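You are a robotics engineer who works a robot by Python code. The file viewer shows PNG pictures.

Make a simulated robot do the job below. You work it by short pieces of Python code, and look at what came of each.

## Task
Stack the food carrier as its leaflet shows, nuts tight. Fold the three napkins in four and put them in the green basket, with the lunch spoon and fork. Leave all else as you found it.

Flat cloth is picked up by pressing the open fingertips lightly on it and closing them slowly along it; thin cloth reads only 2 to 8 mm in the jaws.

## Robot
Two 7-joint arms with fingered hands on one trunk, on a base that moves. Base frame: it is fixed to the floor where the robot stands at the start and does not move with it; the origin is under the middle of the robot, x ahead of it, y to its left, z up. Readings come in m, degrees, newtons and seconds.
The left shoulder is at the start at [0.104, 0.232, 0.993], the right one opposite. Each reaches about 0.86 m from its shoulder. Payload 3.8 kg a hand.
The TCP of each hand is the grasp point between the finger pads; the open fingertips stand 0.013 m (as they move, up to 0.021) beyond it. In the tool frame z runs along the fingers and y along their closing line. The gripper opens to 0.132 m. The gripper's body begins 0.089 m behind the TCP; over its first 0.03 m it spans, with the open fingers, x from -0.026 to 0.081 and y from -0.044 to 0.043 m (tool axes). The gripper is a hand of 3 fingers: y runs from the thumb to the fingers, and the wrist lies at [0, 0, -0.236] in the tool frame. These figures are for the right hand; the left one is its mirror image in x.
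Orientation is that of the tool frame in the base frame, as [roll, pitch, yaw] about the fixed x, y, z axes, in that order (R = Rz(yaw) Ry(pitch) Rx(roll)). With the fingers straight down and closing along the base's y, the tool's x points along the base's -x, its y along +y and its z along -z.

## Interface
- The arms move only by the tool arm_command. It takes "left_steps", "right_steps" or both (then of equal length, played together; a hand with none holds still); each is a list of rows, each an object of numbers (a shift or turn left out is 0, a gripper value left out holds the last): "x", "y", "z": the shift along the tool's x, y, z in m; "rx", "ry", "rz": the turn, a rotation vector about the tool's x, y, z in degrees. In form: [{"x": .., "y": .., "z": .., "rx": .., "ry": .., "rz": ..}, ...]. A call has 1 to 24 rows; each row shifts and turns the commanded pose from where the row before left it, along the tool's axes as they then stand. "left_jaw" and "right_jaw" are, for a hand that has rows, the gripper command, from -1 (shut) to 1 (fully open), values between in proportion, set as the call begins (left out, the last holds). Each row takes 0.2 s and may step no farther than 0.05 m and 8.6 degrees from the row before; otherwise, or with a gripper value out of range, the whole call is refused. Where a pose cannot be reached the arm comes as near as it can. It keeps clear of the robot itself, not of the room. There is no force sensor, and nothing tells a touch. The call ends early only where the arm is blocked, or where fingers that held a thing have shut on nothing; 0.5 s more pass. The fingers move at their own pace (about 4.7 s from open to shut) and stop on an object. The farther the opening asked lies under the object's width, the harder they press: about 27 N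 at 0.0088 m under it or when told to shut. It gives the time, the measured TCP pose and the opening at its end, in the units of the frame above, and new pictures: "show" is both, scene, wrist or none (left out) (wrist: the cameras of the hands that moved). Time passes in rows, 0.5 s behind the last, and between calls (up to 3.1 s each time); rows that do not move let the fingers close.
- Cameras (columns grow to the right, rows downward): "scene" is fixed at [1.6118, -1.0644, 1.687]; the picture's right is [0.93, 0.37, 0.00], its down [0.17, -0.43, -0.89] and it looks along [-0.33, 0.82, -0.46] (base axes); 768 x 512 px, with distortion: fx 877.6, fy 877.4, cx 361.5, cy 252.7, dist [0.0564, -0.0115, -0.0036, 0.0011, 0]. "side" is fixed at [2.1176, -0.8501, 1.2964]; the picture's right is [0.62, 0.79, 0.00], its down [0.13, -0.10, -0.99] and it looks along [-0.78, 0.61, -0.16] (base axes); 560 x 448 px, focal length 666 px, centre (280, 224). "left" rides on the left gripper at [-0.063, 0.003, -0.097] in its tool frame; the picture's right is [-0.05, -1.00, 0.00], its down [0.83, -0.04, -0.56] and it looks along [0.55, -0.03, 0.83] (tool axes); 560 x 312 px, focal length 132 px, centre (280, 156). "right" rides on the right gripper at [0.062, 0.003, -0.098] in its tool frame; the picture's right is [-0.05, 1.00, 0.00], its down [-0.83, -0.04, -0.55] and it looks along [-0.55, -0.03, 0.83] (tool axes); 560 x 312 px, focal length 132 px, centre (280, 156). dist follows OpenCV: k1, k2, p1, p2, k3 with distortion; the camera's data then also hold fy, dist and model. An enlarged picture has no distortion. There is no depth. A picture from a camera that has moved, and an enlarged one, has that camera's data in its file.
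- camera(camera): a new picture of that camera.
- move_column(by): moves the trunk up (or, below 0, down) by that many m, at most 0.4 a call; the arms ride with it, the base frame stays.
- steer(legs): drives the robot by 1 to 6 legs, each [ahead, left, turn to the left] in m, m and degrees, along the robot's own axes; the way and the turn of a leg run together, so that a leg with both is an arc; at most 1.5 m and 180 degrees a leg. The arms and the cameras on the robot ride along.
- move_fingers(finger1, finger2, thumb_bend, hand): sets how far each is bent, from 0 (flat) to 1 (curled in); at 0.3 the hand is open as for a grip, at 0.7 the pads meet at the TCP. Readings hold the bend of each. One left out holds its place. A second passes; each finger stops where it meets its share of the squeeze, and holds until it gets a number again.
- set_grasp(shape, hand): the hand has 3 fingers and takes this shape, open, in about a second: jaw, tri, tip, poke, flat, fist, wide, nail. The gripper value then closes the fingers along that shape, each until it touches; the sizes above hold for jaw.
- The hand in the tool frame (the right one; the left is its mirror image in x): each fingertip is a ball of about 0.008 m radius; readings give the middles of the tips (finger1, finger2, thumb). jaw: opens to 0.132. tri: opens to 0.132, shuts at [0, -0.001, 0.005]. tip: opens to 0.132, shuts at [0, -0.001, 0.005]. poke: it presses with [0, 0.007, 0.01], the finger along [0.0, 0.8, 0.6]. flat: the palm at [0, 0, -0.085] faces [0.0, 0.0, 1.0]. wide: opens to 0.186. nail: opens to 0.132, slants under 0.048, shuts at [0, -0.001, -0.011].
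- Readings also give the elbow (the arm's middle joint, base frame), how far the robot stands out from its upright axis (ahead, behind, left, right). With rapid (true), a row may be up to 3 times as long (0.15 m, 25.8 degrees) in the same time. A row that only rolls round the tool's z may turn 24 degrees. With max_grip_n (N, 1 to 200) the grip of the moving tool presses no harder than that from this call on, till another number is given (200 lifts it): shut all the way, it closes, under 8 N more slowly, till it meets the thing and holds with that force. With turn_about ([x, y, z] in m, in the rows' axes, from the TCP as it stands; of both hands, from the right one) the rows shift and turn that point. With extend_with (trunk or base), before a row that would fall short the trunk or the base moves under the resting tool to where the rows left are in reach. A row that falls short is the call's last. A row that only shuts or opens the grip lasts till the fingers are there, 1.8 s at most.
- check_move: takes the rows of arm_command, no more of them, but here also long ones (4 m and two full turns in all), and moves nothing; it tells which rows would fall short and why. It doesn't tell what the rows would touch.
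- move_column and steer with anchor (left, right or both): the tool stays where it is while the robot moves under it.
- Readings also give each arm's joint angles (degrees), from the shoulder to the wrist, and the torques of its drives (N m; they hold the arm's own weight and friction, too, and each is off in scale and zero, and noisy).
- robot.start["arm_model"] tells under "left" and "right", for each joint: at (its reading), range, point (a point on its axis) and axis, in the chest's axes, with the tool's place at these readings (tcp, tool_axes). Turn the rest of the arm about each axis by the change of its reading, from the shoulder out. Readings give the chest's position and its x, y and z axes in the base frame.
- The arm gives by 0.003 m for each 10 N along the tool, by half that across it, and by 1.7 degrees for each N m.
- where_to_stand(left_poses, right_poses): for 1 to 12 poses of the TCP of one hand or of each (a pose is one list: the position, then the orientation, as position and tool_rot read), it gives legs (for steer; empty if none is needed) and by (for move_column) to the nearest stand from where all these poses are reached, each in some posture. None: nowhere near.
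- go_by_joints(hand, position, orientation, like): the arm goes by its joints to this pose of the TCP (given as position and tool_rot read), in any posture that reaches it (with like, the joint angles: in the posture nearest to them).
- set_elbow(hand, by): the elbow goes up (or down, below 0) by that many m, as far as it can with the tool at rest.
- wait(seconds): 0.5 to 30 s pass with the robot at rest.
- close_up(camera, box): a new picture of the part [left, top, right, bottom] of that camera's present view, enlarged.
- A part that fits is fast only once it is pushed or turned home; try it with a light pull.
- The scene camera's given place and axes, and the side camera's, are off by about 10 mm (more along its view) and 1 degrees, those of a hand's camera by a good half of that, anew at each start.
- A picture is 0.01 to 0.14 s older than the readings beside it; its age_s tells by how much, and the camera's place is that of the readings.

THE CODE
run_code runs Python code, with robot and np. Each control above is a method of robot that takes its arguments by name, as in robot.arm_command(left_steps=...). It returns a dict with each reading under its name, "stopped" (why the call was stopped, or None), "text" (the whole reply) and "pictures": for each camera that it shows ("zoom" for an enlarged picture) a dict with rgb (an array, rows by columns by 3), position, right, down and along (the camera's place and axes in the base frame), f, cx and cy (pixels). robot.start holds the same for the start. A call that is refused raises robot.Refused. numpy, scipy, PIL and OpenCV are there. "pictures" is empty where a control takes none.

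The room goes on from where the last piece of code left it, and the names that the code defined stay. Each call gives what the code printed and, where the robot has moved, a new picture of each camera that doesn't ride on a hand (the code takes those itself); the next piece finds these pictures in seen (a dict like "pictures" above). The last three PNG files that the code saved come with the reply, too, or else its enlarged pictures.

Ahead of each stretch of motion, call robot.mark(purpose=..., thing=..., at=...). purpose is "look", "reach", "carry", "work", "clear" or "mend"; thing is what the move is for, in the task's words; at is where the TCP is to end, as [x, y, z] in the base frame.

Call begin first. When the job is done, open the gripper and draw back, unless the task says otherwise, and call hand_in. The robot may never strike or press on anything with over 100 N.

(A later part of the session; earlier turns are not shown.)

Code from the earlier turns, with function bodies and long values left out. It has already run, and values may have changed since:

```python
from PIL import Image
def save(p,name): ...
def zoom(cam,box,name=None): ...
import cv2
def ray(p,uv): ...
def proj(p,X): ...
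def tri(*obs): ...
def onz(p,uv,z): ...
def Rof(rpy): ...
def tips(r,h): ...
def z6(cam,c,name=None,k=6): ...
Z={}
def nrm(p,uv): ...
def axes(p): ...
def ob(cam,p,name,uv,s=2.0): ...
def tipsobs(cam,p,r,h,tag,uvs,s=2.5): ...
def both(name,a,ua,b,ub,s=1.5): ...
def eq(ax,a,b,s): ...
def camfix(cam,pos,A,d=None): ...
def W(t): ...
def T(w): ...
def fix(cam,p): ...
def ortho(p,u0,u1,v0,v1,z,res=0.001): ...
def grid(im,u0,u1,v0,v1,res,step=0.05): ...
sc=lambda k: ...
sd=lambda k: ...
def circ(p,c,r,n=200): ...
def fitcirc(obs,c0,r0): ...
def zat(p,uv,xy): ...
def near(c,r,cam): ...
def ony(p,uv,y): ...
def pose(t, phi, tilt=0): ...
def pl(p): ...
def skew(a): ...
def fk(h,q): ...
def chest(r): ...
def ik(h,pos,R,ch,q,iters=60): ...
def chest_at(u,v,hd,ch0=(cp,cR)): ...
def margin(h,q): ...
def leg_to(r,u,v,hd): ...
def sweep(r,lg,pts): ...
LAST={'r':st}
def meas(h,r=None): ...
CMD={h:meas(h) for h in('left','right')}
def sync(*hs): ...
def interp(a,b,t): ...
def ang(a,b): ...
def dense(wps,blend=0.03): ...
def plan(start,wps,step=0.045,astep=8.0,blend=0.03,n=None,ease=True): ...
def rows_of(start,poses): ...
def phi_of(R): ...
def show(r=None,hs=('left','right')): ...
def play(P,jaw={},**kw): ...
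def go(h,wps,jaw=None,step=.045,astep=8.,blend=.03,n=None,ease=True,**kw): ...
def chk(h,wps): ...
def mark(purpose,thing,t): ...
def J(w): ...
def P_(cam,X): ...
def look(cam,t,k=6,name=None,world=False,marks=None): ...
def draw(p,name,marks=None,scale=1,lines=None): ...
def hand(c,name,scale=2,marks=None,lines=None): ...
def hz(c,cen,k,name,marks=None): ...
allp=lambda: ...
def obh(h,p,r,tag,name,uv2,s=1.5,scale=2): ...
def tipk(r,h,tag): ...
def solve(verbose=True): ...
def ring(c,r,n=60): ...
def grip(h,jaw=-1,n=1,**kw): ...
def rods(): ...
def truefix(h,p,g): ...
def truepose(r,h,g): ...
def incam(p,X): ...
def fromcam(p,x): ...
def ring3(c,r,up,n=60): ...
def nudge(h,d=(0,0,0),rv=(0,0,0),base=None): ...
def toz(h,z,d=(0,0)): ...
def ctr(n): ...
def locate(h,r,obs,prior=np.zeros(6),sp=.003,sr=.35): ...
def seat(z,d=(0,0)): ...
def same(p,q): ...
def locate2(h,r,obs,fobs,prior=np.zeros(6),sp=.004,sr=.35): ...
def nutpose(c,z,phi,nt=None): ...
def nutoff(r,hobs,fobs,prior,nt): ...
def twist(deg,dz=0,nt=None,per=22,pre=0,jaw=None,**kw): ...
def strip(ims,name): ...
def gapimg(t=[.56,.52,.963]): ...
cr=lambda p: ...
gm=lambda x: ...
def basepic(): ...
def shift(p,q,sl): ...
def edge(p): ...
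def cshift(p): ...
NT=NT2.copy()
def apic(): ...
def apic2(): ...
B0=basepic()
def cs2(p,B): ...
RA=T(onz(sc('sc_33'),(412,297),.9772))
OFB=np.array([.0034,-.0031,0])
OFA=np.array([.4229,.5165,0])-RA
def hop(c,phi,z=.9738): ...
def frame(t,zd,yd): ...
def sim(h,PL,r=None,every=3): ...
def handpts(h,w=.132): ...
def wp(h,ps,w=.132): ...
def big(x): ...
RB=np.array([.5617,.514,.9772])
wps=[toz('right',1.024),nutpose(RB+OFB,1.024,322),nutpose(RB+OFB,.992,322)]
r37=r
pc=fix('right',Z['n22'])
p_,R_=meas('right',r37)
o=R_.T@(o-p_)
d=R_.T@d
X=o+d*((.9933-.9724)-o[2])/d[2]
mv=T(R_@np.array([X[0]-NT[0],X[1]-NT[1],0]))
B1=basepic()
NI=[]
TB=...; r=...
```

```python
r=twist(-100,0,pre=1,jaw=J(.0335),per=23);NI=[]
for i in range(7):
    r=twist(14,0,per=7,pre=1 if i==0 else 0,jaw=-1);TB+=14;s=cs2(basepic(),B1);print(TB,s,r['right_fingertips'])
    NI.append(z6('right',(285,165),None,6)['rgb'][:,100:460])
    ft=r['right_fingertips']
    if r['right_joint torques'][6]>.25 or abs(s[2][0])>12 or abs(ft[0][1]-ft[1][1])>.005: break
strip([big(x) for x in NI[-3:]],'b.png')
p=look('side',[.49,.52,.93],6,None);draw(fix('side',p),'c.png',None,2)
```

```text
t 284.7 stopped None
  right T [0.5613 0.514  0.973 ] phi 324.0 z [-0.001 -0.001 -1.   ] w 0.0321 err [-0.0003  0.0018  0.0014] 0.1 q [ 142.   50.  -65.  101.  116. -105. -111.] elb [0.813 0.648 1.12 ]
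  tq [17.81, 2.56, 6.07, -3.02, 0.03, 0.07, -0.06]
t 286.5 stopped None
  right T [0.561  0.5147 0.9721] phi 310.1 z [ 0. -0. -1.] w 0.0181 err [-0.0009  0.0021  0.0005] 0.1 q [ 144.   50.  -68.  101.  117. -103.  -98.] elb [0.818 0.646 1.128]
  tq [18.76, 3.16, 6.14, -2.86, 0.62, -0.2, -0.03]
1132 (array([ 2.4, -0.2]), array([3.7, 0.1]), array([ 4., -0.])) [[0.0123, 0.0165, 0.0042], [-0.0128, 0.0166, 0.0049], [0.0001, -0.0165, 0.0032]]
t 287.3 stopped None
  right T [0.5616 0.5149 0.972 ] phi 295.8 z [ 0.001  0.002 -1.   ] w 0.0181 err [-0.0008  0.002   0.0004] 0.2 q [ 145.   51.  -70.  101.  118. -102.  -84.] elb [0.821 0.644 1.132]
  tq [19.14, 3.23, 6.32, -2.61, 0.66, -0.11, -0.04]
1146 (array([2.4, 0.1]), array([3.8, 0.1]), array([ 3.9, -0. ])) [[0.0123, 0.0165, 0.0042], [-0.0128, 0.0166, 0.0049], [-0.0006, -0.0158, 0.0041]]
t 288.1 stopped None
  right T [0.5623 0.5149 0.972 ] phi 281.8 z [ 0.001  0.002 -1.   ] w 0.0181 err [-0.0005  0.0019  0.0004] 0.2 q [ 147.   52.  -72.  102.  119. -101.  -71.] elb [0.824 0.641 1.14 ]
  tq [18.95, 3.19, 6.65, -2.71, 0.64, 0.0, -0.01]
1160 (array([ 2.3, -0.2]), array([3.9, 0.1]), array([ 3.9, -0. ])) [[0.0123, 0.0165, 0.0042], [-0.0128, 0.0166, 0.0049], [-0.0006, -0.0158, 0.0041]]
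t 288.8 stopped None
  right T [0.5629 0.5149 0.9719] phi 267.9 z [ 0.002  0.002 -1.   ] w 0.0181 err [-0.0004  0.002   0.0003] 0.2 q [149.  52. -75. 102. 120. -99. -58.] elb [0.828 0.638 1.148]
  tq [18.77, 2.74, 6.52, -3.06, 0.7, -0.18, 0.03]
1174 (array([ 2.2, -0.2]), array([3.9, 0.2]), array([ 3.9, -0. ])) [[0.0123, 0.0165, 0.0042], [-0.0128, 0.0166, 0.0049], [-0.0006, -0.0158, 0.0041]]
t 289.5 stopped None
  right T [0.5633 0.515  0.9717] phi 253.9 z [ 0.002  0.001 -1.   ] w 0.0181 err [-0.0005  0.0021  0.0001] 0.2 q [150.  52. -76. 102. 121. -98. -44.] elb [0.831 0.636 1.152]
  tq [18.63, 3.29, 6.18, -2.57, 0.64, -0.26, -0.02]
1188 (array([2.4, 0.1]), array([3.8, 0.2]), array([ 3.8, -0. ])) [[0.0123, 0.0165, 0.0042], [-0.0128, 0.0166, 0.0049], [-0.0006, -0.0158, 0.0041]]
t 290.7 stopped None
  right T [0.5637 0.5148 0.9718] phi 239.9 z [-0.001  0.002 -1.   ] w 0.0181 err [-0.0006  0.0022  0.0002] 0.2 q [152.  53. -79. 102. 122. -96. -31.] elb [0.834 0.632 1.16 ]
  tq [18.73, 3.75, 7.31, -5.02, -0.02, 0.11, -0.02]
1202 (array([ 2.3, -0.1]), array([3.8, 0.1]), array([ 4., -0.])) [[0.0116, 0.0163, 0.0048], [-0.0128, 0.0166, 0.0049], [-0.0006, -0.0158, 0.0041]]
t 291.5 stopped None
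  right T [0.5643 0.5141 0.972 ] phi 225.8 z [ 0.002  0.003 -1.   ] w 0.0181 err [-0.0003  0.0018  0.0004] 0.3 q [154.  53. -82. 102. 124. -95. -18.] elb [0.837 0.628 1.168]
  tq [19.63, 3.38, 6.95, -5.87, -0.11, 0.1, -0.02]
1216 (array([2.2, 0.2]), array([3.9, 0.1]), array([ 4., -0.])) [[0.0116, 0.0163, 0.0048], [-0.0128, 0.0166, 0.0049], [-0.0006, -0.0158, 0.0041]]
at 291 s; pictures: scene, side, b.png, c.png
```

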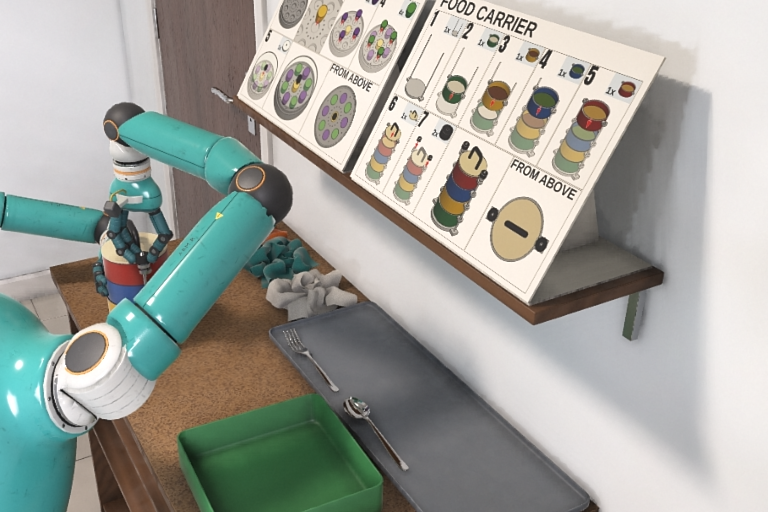

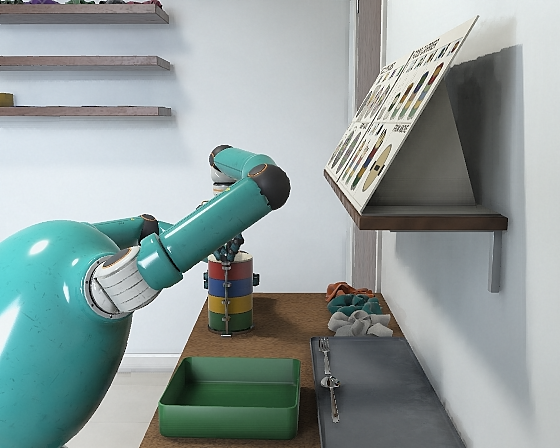

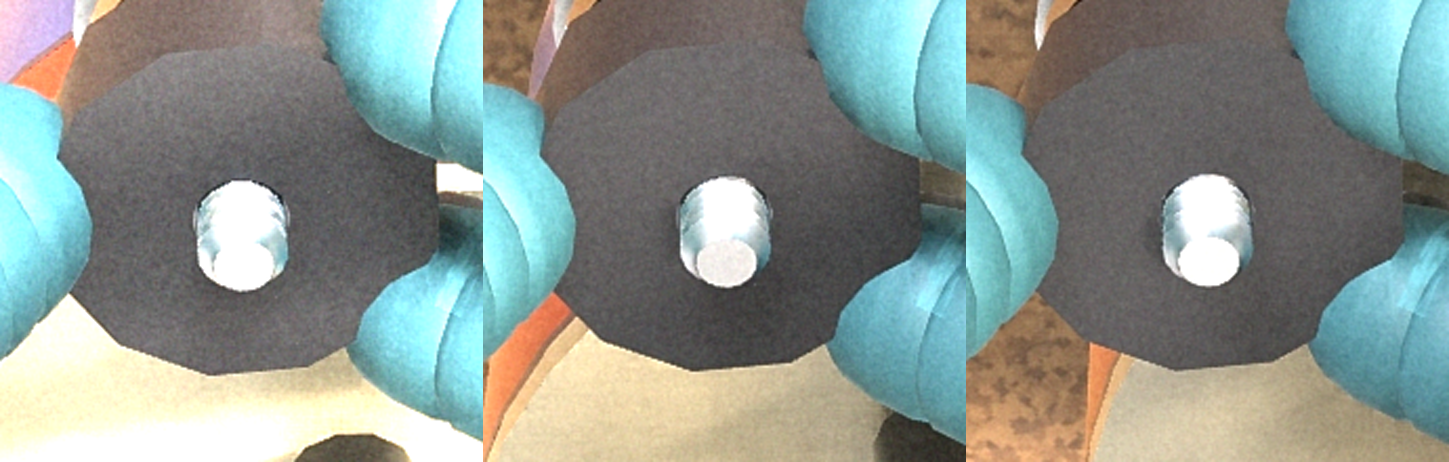

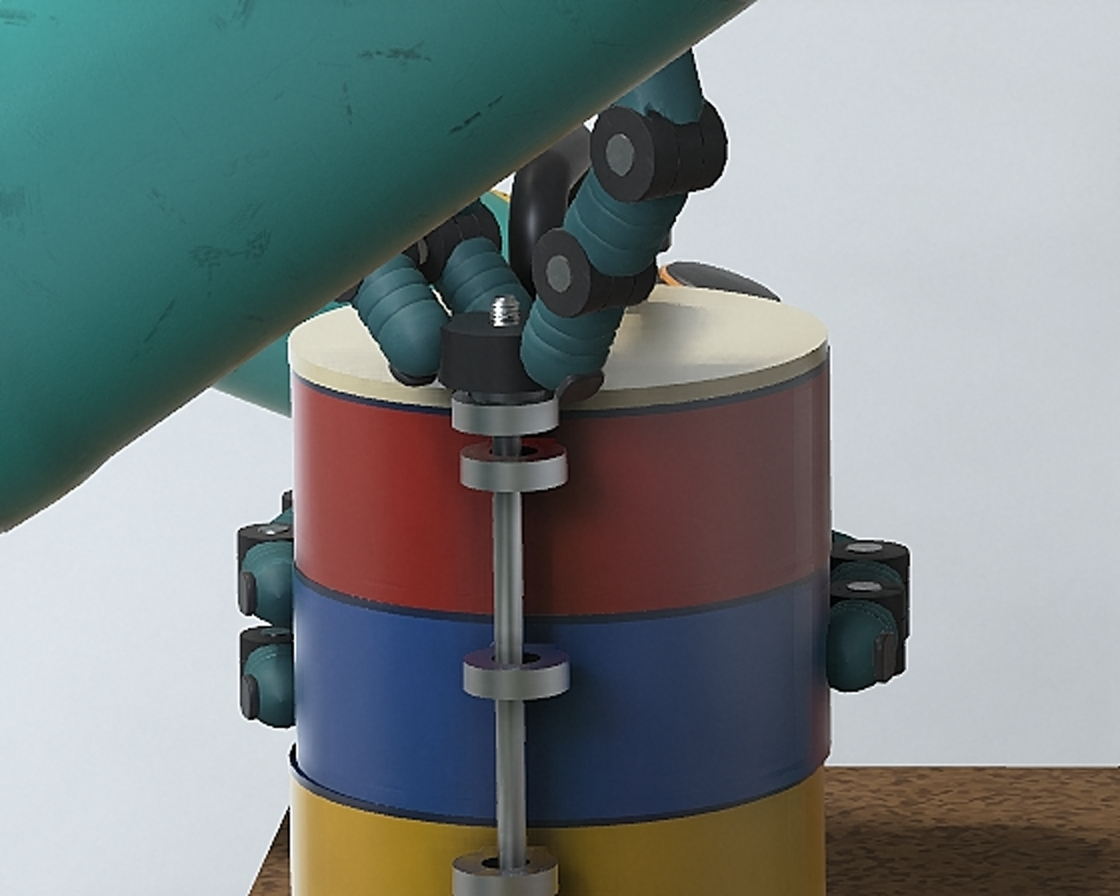

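```python
Z['sd_38']=look('side',[.56,.52,.968],12,None)
cr2=lambda p,dx=0:cv2.resize(p['rgb'][160:345,200+dx:360+dx],None,fx=3,fy=3,interpolation=cv2.INTER_CUBIC)
strip([gm(cr2(Z['sd_26'])),gm(cr2(Z['sd_38'],-28))],'c.png')
p=look('scene',[.49,.52,.95],6,'b.png')
```

```text
at 291 s; pictures: c.png, b.png
```

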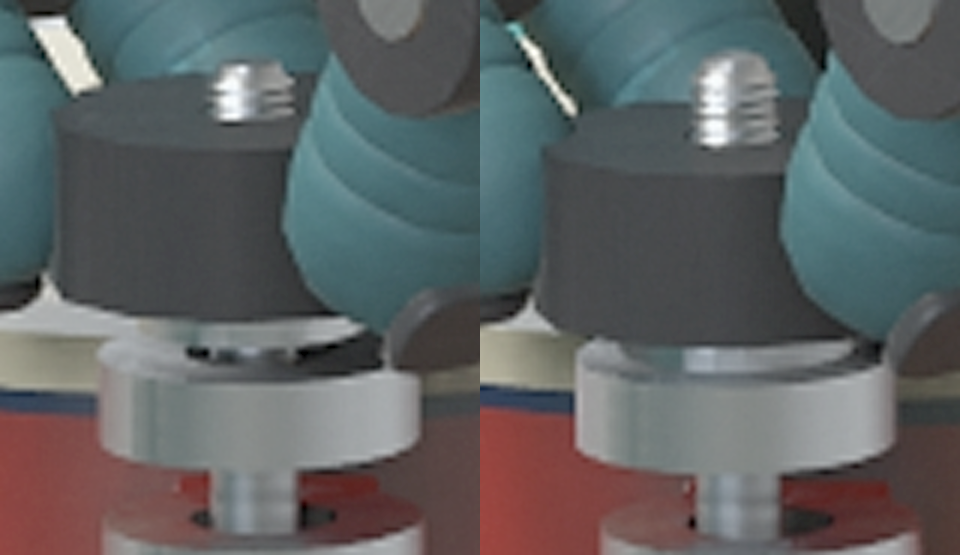

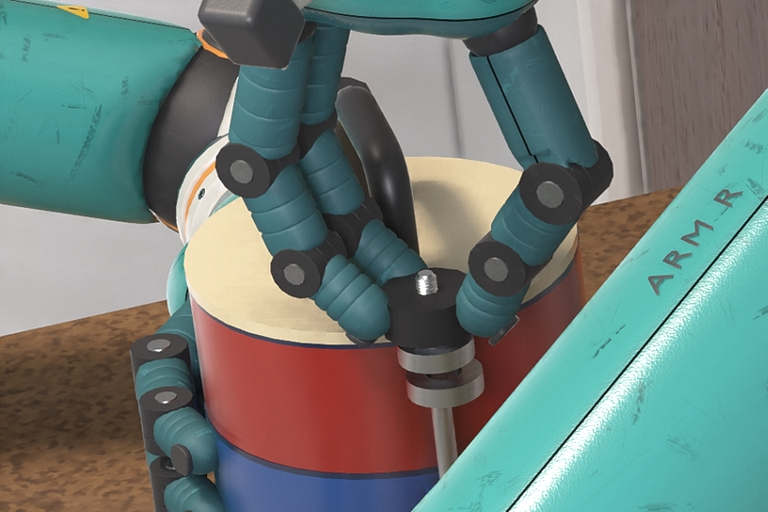

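```python
p=look('side',[.52,.52,.815],6,None);draw(fix('side',p),'c.png',None,2);Z['sd_39']=p
pb=basepic();strip([gm(B0['rgb']),gm(pb['rgb'])],'b.png')
L4=hand('left','a.png')
print(LAST['r']['left_joint torques'],LAST['r']['left_position'],T(meas('left')[0]-CMD['left'][0]))
```

```text
[16.57, 4.23, 6.88, -0.81, 0.91, 0.63, 0.08] [0.7028, 0.103, 0.884] [-0.0001 -0.0005  0.    ]
at 291 s; pictures: c.png, b.png, a.png
```

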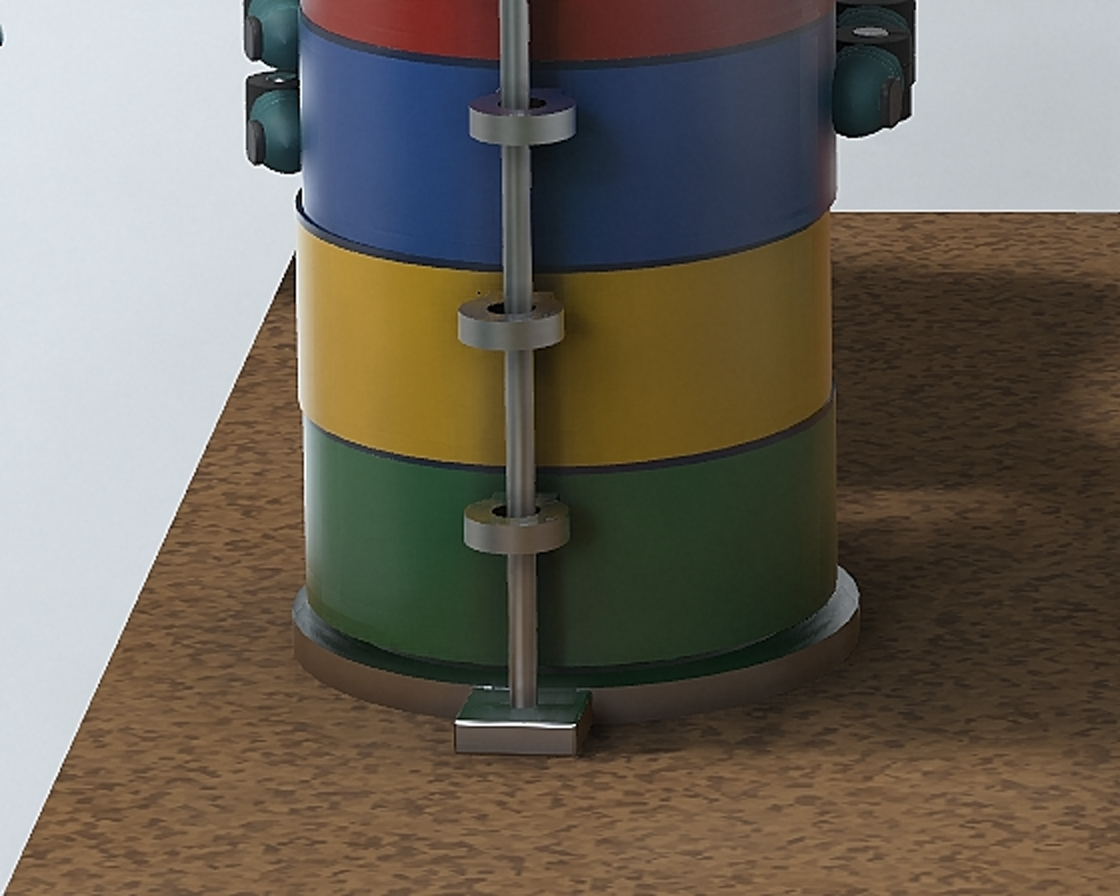

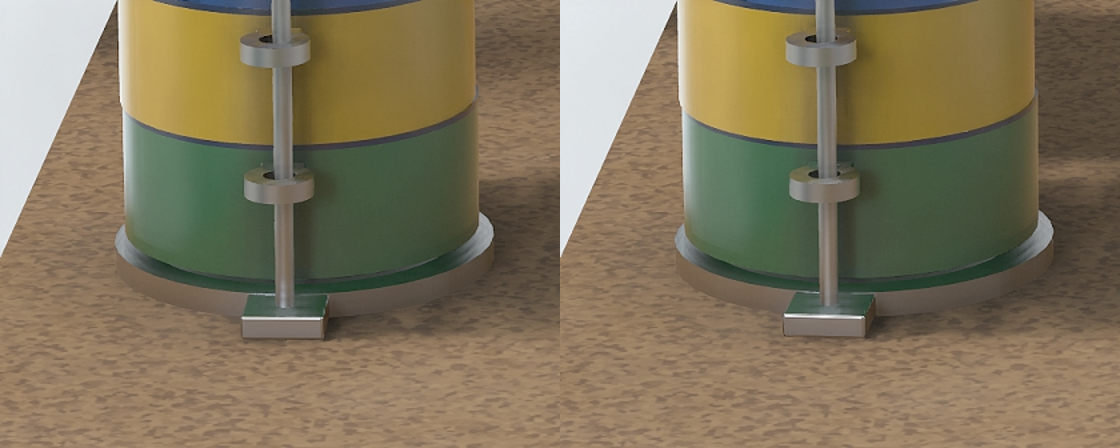

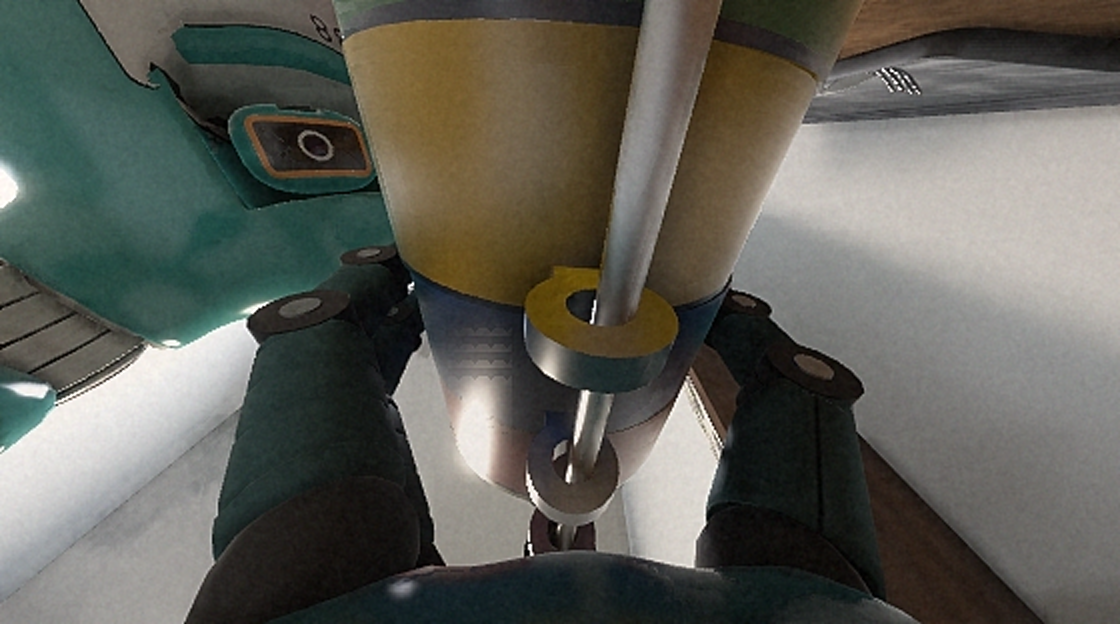

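```python
p=look('scene',(0.491,0.52,0.89),3,'a.png')
p=look('side',(0.491,0.52,0.89),3,'b.png')
p=hand('right','c.png')
```

```text
at 291 s; pictures: a.png, b.png, c.png
```

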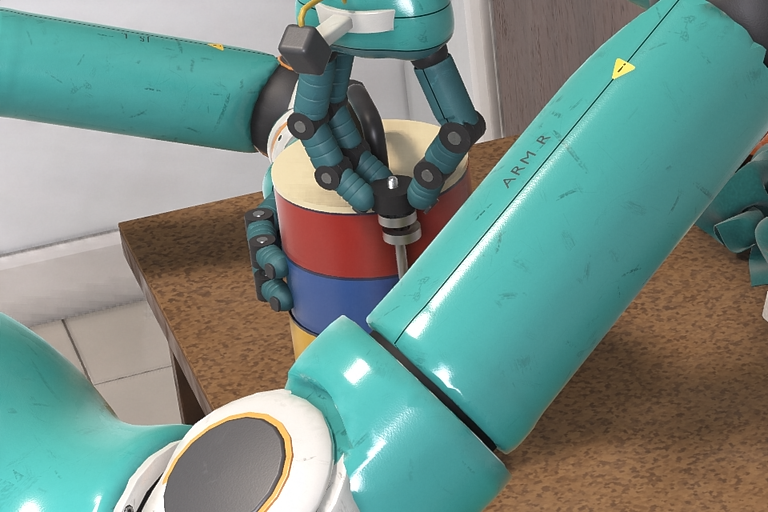

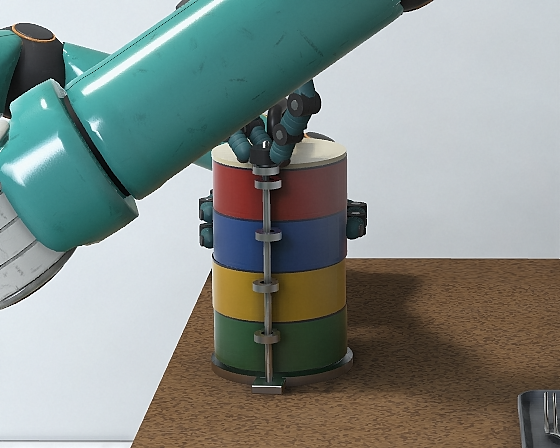

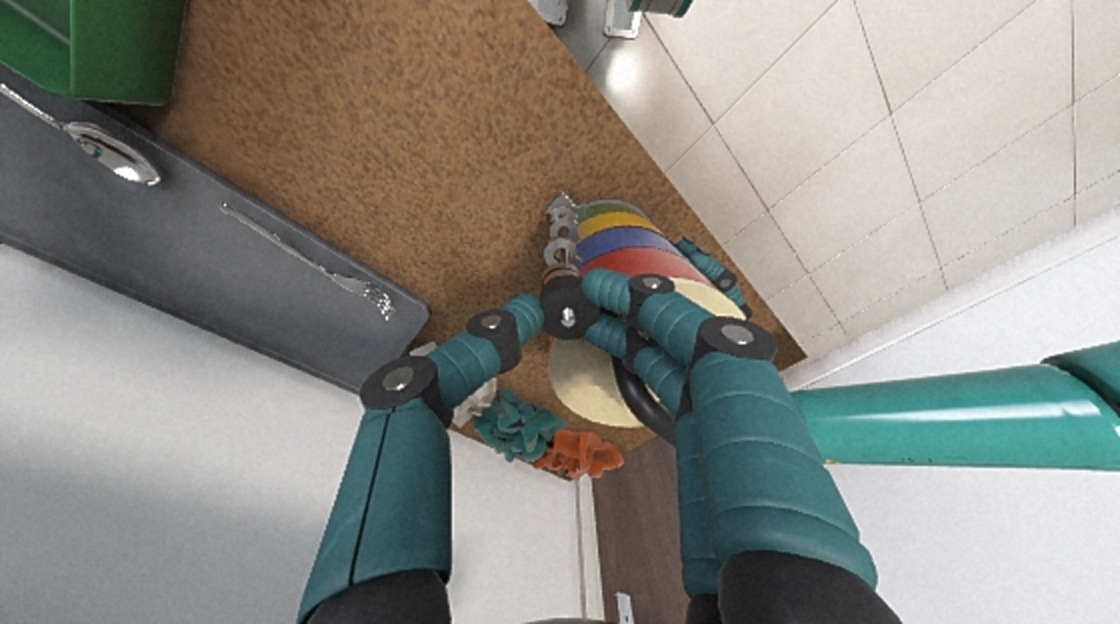

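```python
pb=look('side',(0.57,0.52,0.80),6,'a.png')
pn=look('side',(0.565,0.515,0.955),6,'b.png')
pc=look('scene',(0.565,0.515,0.955),6,'c.png')
print(NT,RA,RB,OFA,OFB)
```

```text
[-0.0001  0.002  -0.0003] [0.4199 0.5237 0.9772] [0.5617 0.514  0.9772] [ 0.003  -0.0072  0.    ] [ 0.0034 -0.0031  0.    ]
at 291 s; pictures: a.png, b.png, c.png
```

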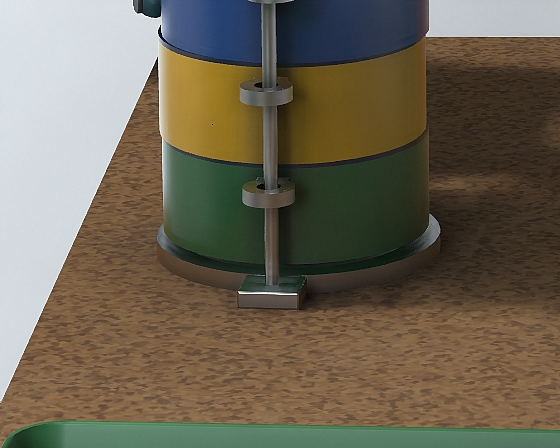

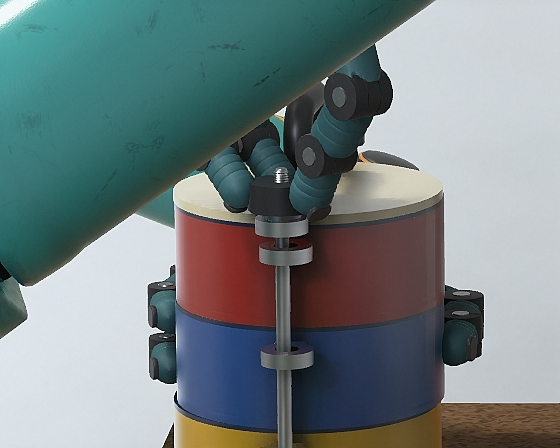

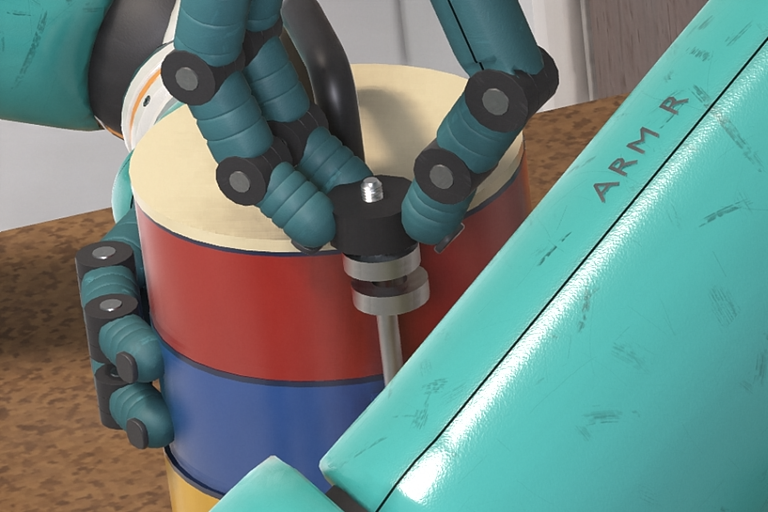

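```python
mark('work','nut',(0.5643,0.5141,0.972))
twist(-100,0,pre=1,jaw=J(.0335),per=23)
r=twist(21,0,per=7,pre=1,jaw=-1);TB+=21
print(TB)
```

```text
t 294.0 stopped None
  right T [0.5611 0.5135 0.974 ] phi 325.8 z [ 0.004  0.003 -1.   ] w 0.0329 err [-0.0004  0.0013  0.0024] 0.4 q [ 142.   50.  -66.  101.  117. -105. -113.] elb [0.813 0.647 1.123]
  tq [16.98, 3.31, 6.36, -3.12, 0.09, 0.11, -0.07]
t 296.7 stopped None
  right T [0.5614 0.5145 0.9733] phi 304.9 z [ 0.     0.002 -1.   ] w 0.0194 err [-0.0007  0.0018  0.0017] 0.2 q [ 144.   50.  -68.  101.  117. -103.  -92.] elb [0.817 0.645 1.129]
  tq [17.42, 3.25, 6.19, -2.41, 0.29, -0.2, -0.01]
1237
at 297 s; pictures: scene, side
```

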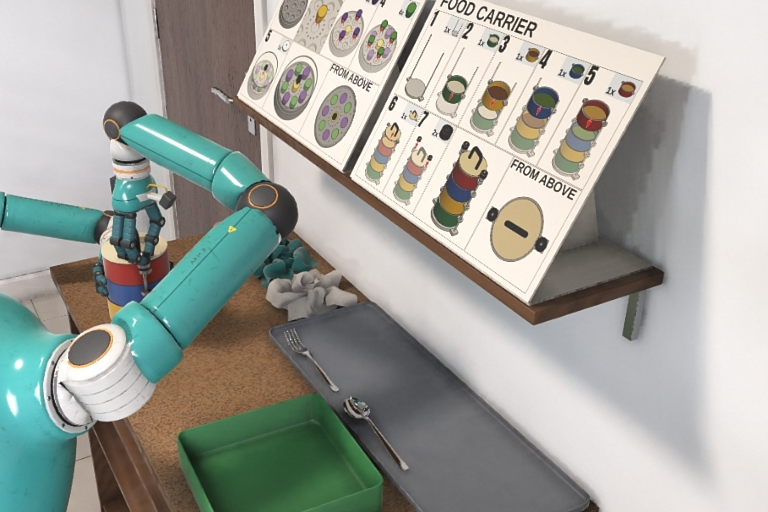

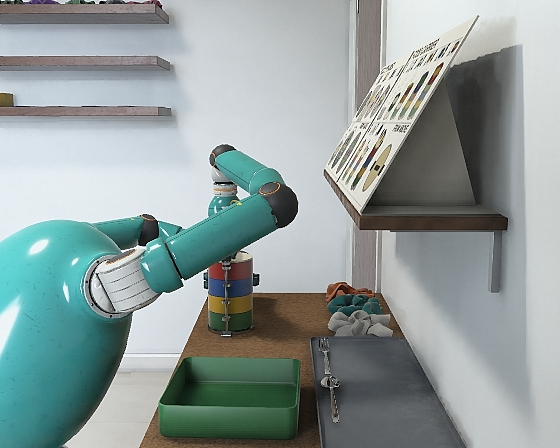

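```python
for k in range(2):
    r=twist(40,0,per=8);TB+=40
    print(TB,r['right_bend'],r['right_fingertips'])
    if abs(r['right_joint torques'][6])>0.2: break
pb2=look('side',(0.57,0.52,0.80),6)
pn2=look('side',(0.565,0.515,0.955),6)
strip([pb['rgb'],pb2['rgb']],'a.png');strip([pn['rgb'],pn2['rgb']],'b.png')
p=hz('right',(285,140),5,'c.png')
```

```text
t 298.1 stopped None
  right T [0.5627 0.5144 0.9727] phi 264.8 z [ 0.002 -0.    -1.   ] w 0.0194 err [-0.0007  0.0014  0.0011] 0.2 q [149.  52. -75. 102. 121. -99. -55.] elb [0.829 0.637 1.15 ]
  tq [18.46, 3.04, 6.4, -3.04, 0.49, -0.15, 0.03]
1277 [0.66, 0.65, 0.64] [[0.012, 0.0153, 0.0038], [-0.0121, 0.0168, 0.0053], [-0.0003, -0.0167, 0.0029]]
t 299.4 stopped None
  right T [0.5641 0.5136 0.9729] phi 225.1 z [ 0.001  0.001 -1.   ] w 0.0192 err [-0.0005  0.0013  0.0013] 0.1 q [153.  53. -81. 102. 123. -95. -17.] elb [0.836 0.629 1.166]
  tq [18.31, 2.4, 6.19, -5.43, -0.15, 0.11, 0.14]
1317 [0.66, 0.65, 0.64] [[0.012, 0.0153, 0.0038], [-0.0121, 0.0168, 0.0053], [-0.0003, -0.0167, 0.0029]]
at 299 s; pictures: scene, side, a.png, b.png, c.png
```

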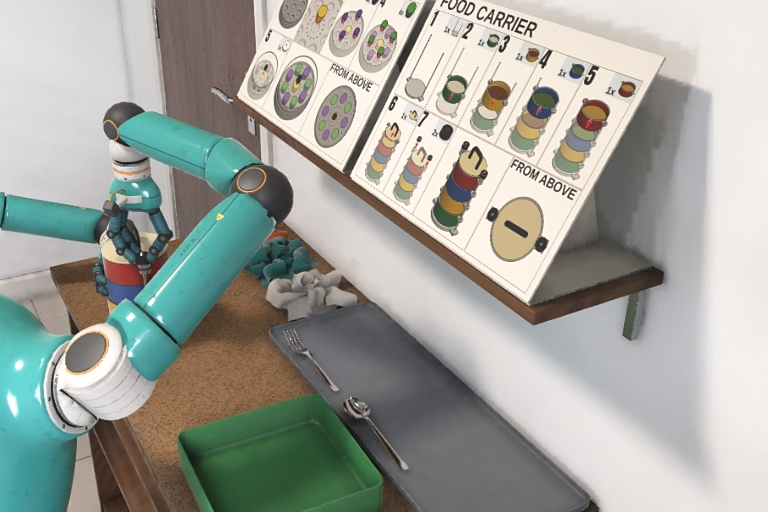

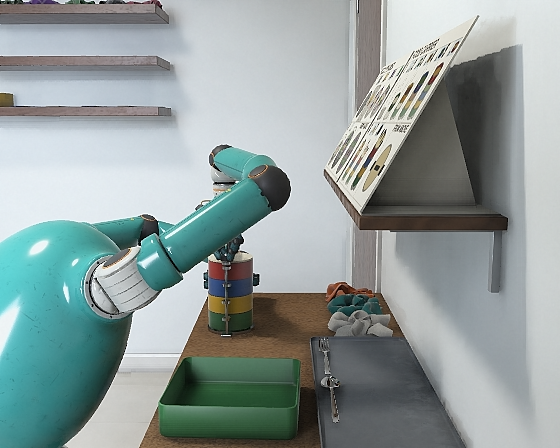

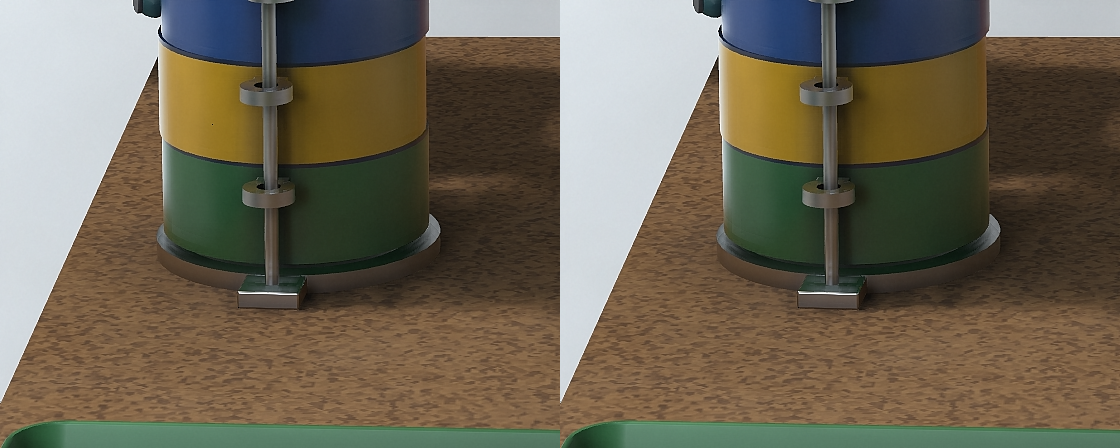

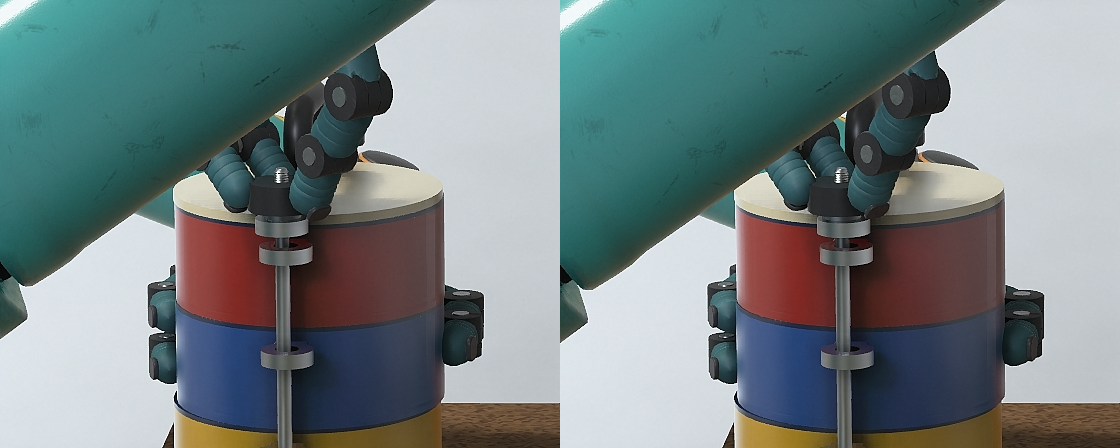

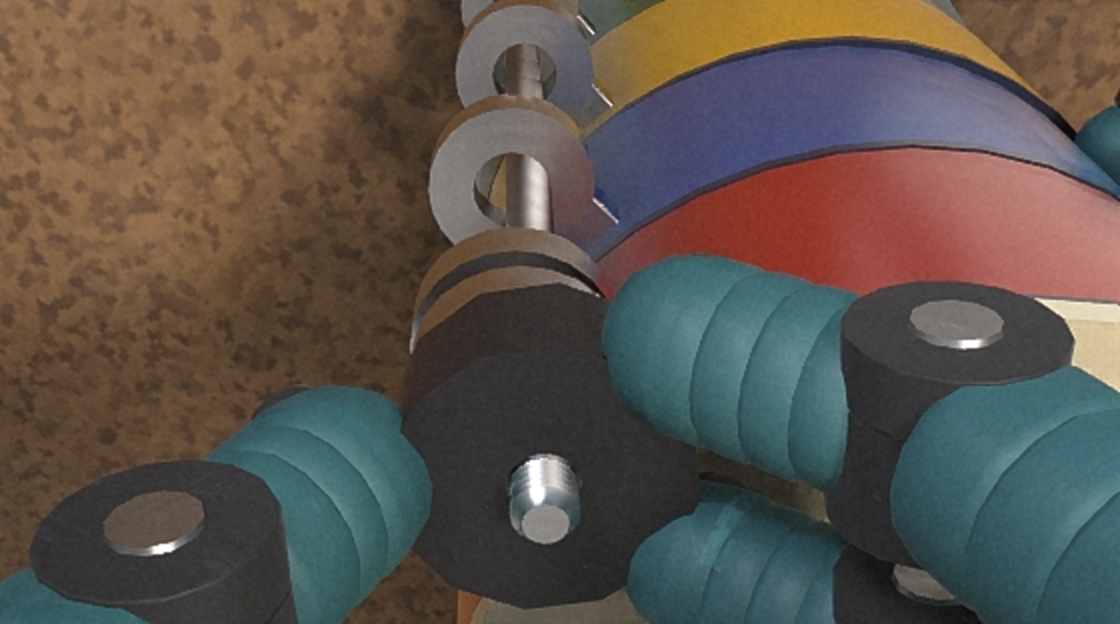

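```python
twist(-100,0,pre=1,jaw=J(.0335),per=23)
r=twist(14,0,per=7,pre=1,jaw=-1);TB+=14
print(TB,r['right_bend'],r['right_fingertips'])
im=[z6('right',(275,140),None,5)['rgb']]
for k in range(3):
    if abs(r['right_joint torques'][6])>0.22: break
    r=twist(28,0,per=7);TB+=28
    print(TB,r['right_bend'],r['right_fingertips'])
    im.append(z6('right',(275,140),None,5)['rgb'])
while len(im)<4: im.append(im[-1]*0)
Image.fromarray(np.concatenate([np.concatenate(im[:2],1),np.concatenate(im[2:],1)],0)).save('a.png')
```

```text
t 301.9 stopped None
  right T [0.5607 0.5135 0.9733] phi 325.1 z [ 0.    -0.002 -1.   ] w 0.0346 err [-0.0009  0.0013  0.0017] 0.2 q [ 142.   50.  -66.  101.  116. -105. -112.] elb [0.813 0.647 1.121]
  tq [17.53, 2.25, 6.1, -3.4, 0.07, -0.01, -0.07]
t 304.1 stopped None
  right T [0.5612 0.5148 0.9728] phi 311.3 z [-0.    -0.002 -1.   ] w 0.0194 err [-0.0007  0.0023  0.0012] 0.3 q [ 143.   50.  -67.  101.  117. -104.  -99.] elb [0.816 0.646 1.124]
  tq [17.18, 2.99, 6.04, -3.68, -0.11, -0.27, 0.07]
1331 [0.66, 0.65, 0.64] [[0.0113, 0.0159, 0.0041], [-0.0114, 0.0164, 0.005], [0.0003, -0.0168, 0.0026]]
t 305.3 stopped None
  right T [0.5624 0.5144 0.9726] phi 283.5 z [ 0.003 -0.005 -1.   ] w 0.0194 err [-0.0004  0.0015  0.001 ] 0.6 q [ 147.   52.  -72.  101.  119. -101.  -73.] elb [0.824 0.641 1.14 ]
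  tq [17.94, 3.18, 5.85, -3.2, -0.03, 0.19, 0.2]
1359 [0.66, 0.65, 0.64] [[0.0127, 0.0151, 0.0035], [-0.0114, 0.0164, 0.005], [0.0003, -0.0168, 0.0026]]
t 306.5 stopped None
  right T [0.5636 0.5138 0.9723] phi 255.6 z [ 0.003 -0.003 -1.   ] w 0.0197 err [-0.0002  0.0009  0.0007] 0.6 q [150.  52. -76. 102. 121. -98. -46.] elb [0.831 0.636 1.153]
  tq [16.09, 3.61, 5.74, -4.15, -0.47, 0.04, 0.22]
1387 [0.66, 0.65, 0.64] [[0.0127, 0.0151, 0.0035], [-0.0119, 0.0176, 0.0051], [0.0003, -0.0168, 0.0026]]
t 307.7 stopped None
  right T [0.566  0.5123 0.9721] phi 227.4 z [ 0.005  0.    -1.   ] w 0.0194 err [ 0.0014 -0.0001  0.0005] 0.5 q [153.  53. -81. 102. 123. -95. -19.] elb [0.837 0.629 1.166]
  tq [17.04, 3.38, 5.19, -6.01, -1.5, 0.44, 0.09]
1415 [0.68, 0.64, 0.64] [[0.0124, 0.0122, 0.0033], [-0.0117, 0.0191, 0.005], [0.0, -0.0157, 0.0027]]
at 308 s; pictures: scene, side, a.png
```

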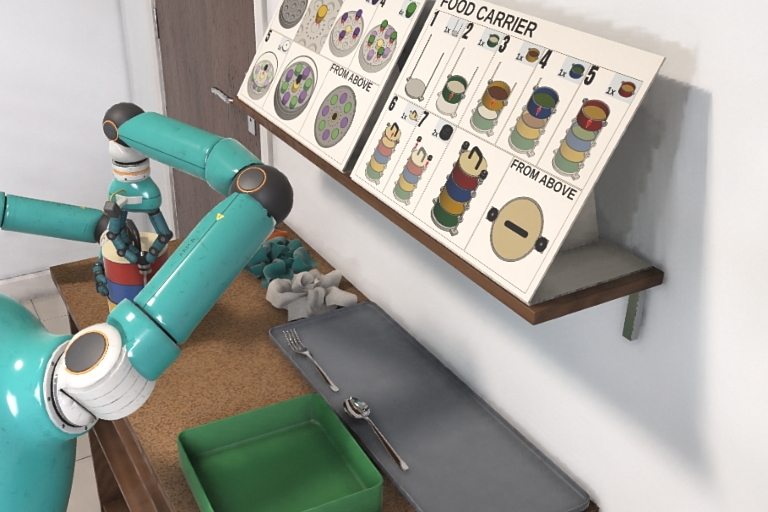

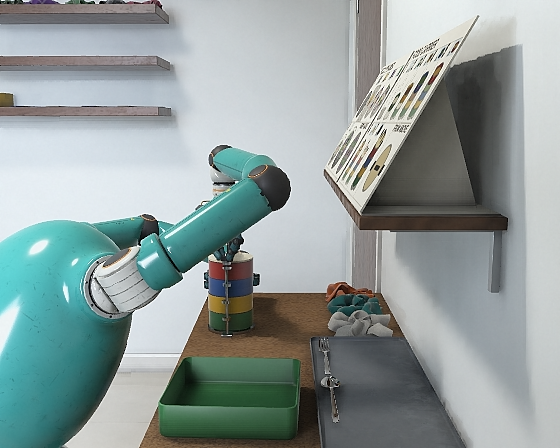

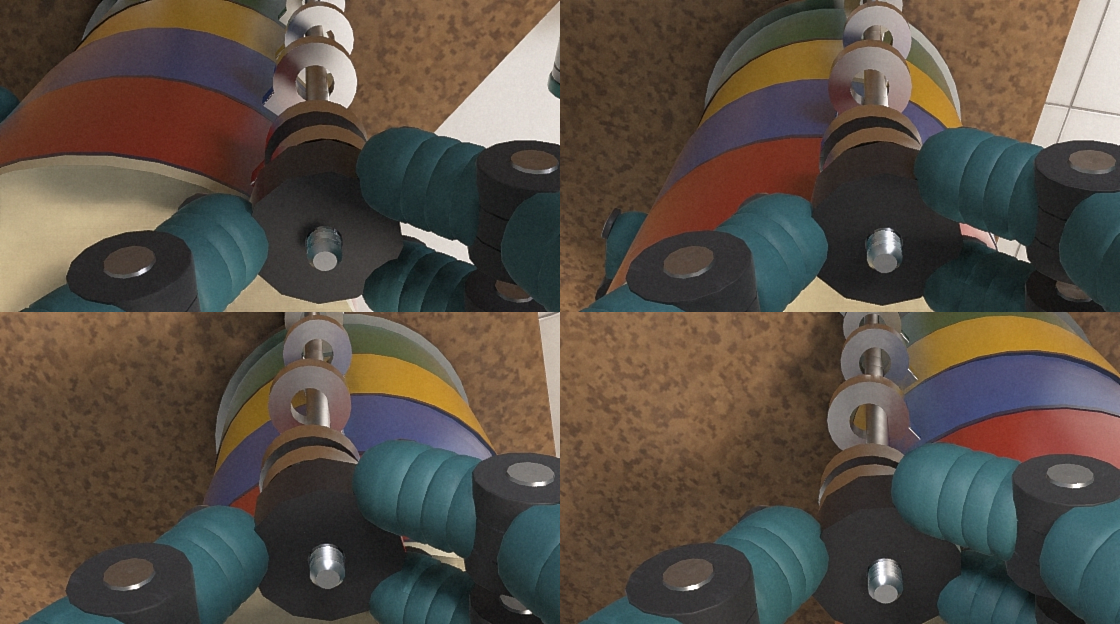

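```python
def en(a): 
    a=cv2.resize(a[120:312,220:440],None,fx=2.5,fy=2.5,interpolation=cv2.INTER_CUBIC).astype(float)/255
    return (np.clip(a*1.6,0,1)**0.75*255).astype(np.uint8)
Image.fromarray(np.concatenate([np.concatenate([en(a) for a in im[:2]],1),np.concatenate([en(a) for a in im[2:]],1)],0)).save('a.png')
pb3=look('side',(0.57,0.52,0.80),6)
pn3=look('side',(0.565,0.515,0.955),6)
strip([pb2['rgb'],pb3['rgb']],'b.png');strip([pn2['rgb'],pn3['rgb']],'c.png')
print(LAST['r']['left_joint torques'],LAST['r']['left_fingertips'])
```

```text
[16.35, 3.46, 6.81, 1.41, 0.86, 1.43, 0.05] [[-0.0115, 0.0614, 0.0057], [0.0116, 0.0612, 0.0056], [0.0002, -0.0637, 0.0039]]
at 308 s; pictures: a.png, b.png, c.png
```

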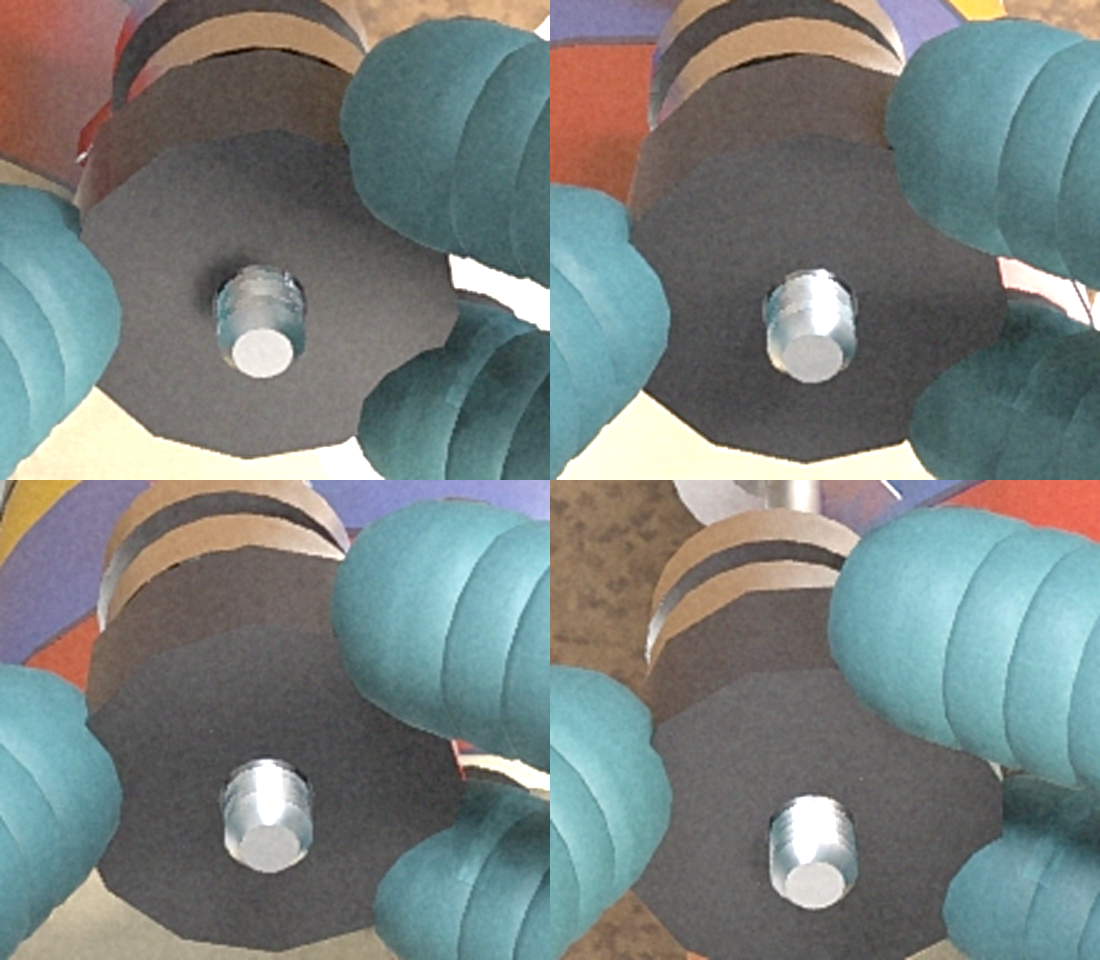

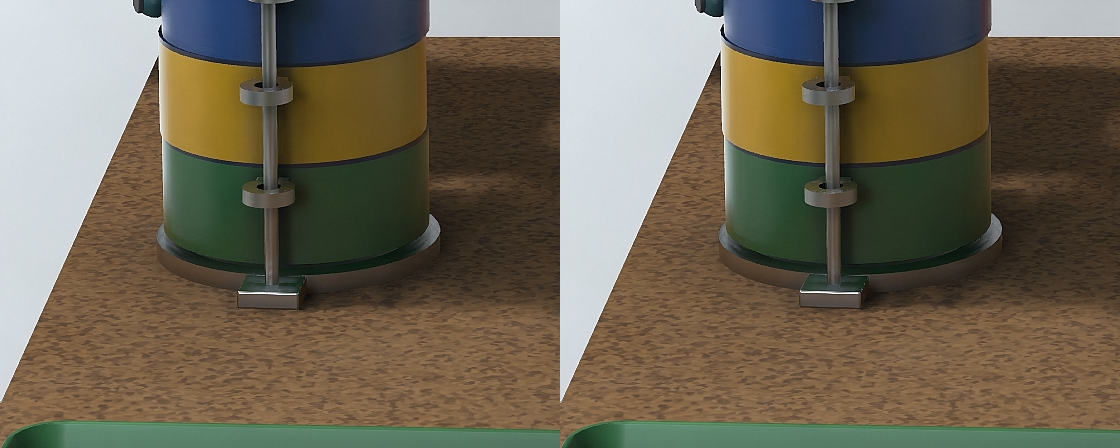

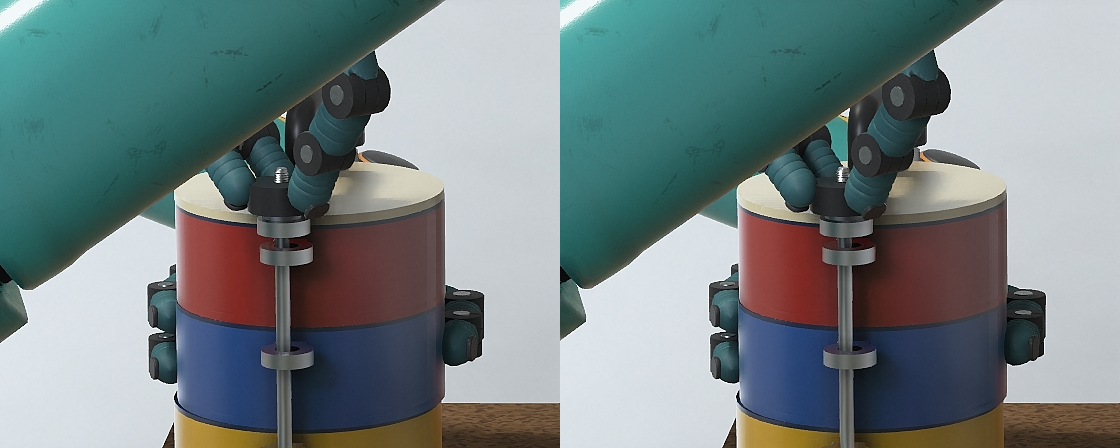

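```python
twist(-98,0,pre=1,jaw=J(.0335),per=23)
im=[z6('right',(275,145),None,5)['rgb']]
r=twist(7,0,per=7,pre=1,jaw=-1);TB+=7
print(TB,r['right_bend'],r['right_fingertips'])
im.append(z6('right',(275,145),None,5)['rgb'])
for k in range(2):
    r=twist(18,0,per=6);TB+=18
    print(TB,r['right_bend'],r['right_fingertips'])
    im.append(z6('right',(275,145),None,5)['rgb'])
def en(a): 
    a=cv2.resize(a[110:302,215:435],None,fx=2.5,fy=2.5,interpolation=cv2.INTER_CUBIC).astype(float)/255
    return (np.clip(a*1.8,0,1)**0.75*255).astype(np.uint8)
def quad(im,name): Image.fromarray(np.concatenate([np.concatenate([en(a) for a in im[:2]],1),np.concatenate([en(a) for a in im[2:4]],1)],0)).save(name)
quad(im,'a.png')
```

```text
t 310.5 stopped None
  right T [0.5609 0.5141 0.9723] phi 325.0 z [-0.     0.002 -1.   ] w 0.0329 err [-0.0007  0.0019  0.0007] 0.1 q [ 142.   50.  -66.  101.  116. -105. -112.] elb [0.814 0.647 1.121]
  tq [17.73, 3.02, 5.64, -2.71, 0.16, 0.1, -0.1]
t 311.9 stopped None
  right T [0.5617 0.514  0.9721] phi 318.1 z [ 0.001  0.001 -1.   ] w 0.0192 err [0.     0.0016 0.0005] 0.1 q [ 143.   50.  -66.  101.  117. -104. -105.] elb [0.815 0.647 1.123]
  tq [18.24, 2.64, 5.55, -3.66, -0.14, 0.17, 0.09]
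1422 [0.65, 0.65, 0.64] [[0.0123, 0.0164, 0.0051], [-0.012, 0.0174, 0.0047], [-0.0002, -0.0168, 0.0031]]
t 312.9 stopped None
  right T [0.5634 0.5143 0.972 ] phi 300.6 z [ 0.003  0.002 -1.   ] w 0.0184 err [0.0012 0.0016 0.0004] 0.6 q [ 145.   51.  -70.  102.  118. -102.  -89.] elb [0.821 0.644 1.133]
  tq [18.51, 3.47, 5.98, -4.9, -0.5, 0.41, 0.16]
1440 [0.67, 0.63, 0.64] [[0.0112, 0.0138, 0.0039], [-0.012, 0.0194, 0.0062], [-0.0002, -0.0168, 0.0031]]
t 313.9 stopped None
  right T [0.5652 0.5147 0.9719] phi 282.4 z [ 0.004  0.005 -1.   ] w 0.0178 err [0.0023 0.0018 0.0003] 0.5 q [ 146.   52.  -71.  102.  119. -101.  -71.] elb [0.824 0.643 1.138]
  tq [18.58, 2.69, 6.41, -4.65, -0.84, 1.05, 0.18]
1458 [0.68, 0.63, 0.65] [[0.0123, 0.0113, 0.004], [-0.0117, 0.0198, 0.0065], [-0.0009, -0.0162, 0.003]]
at 314 s; pictures: scene, side, a.png
```

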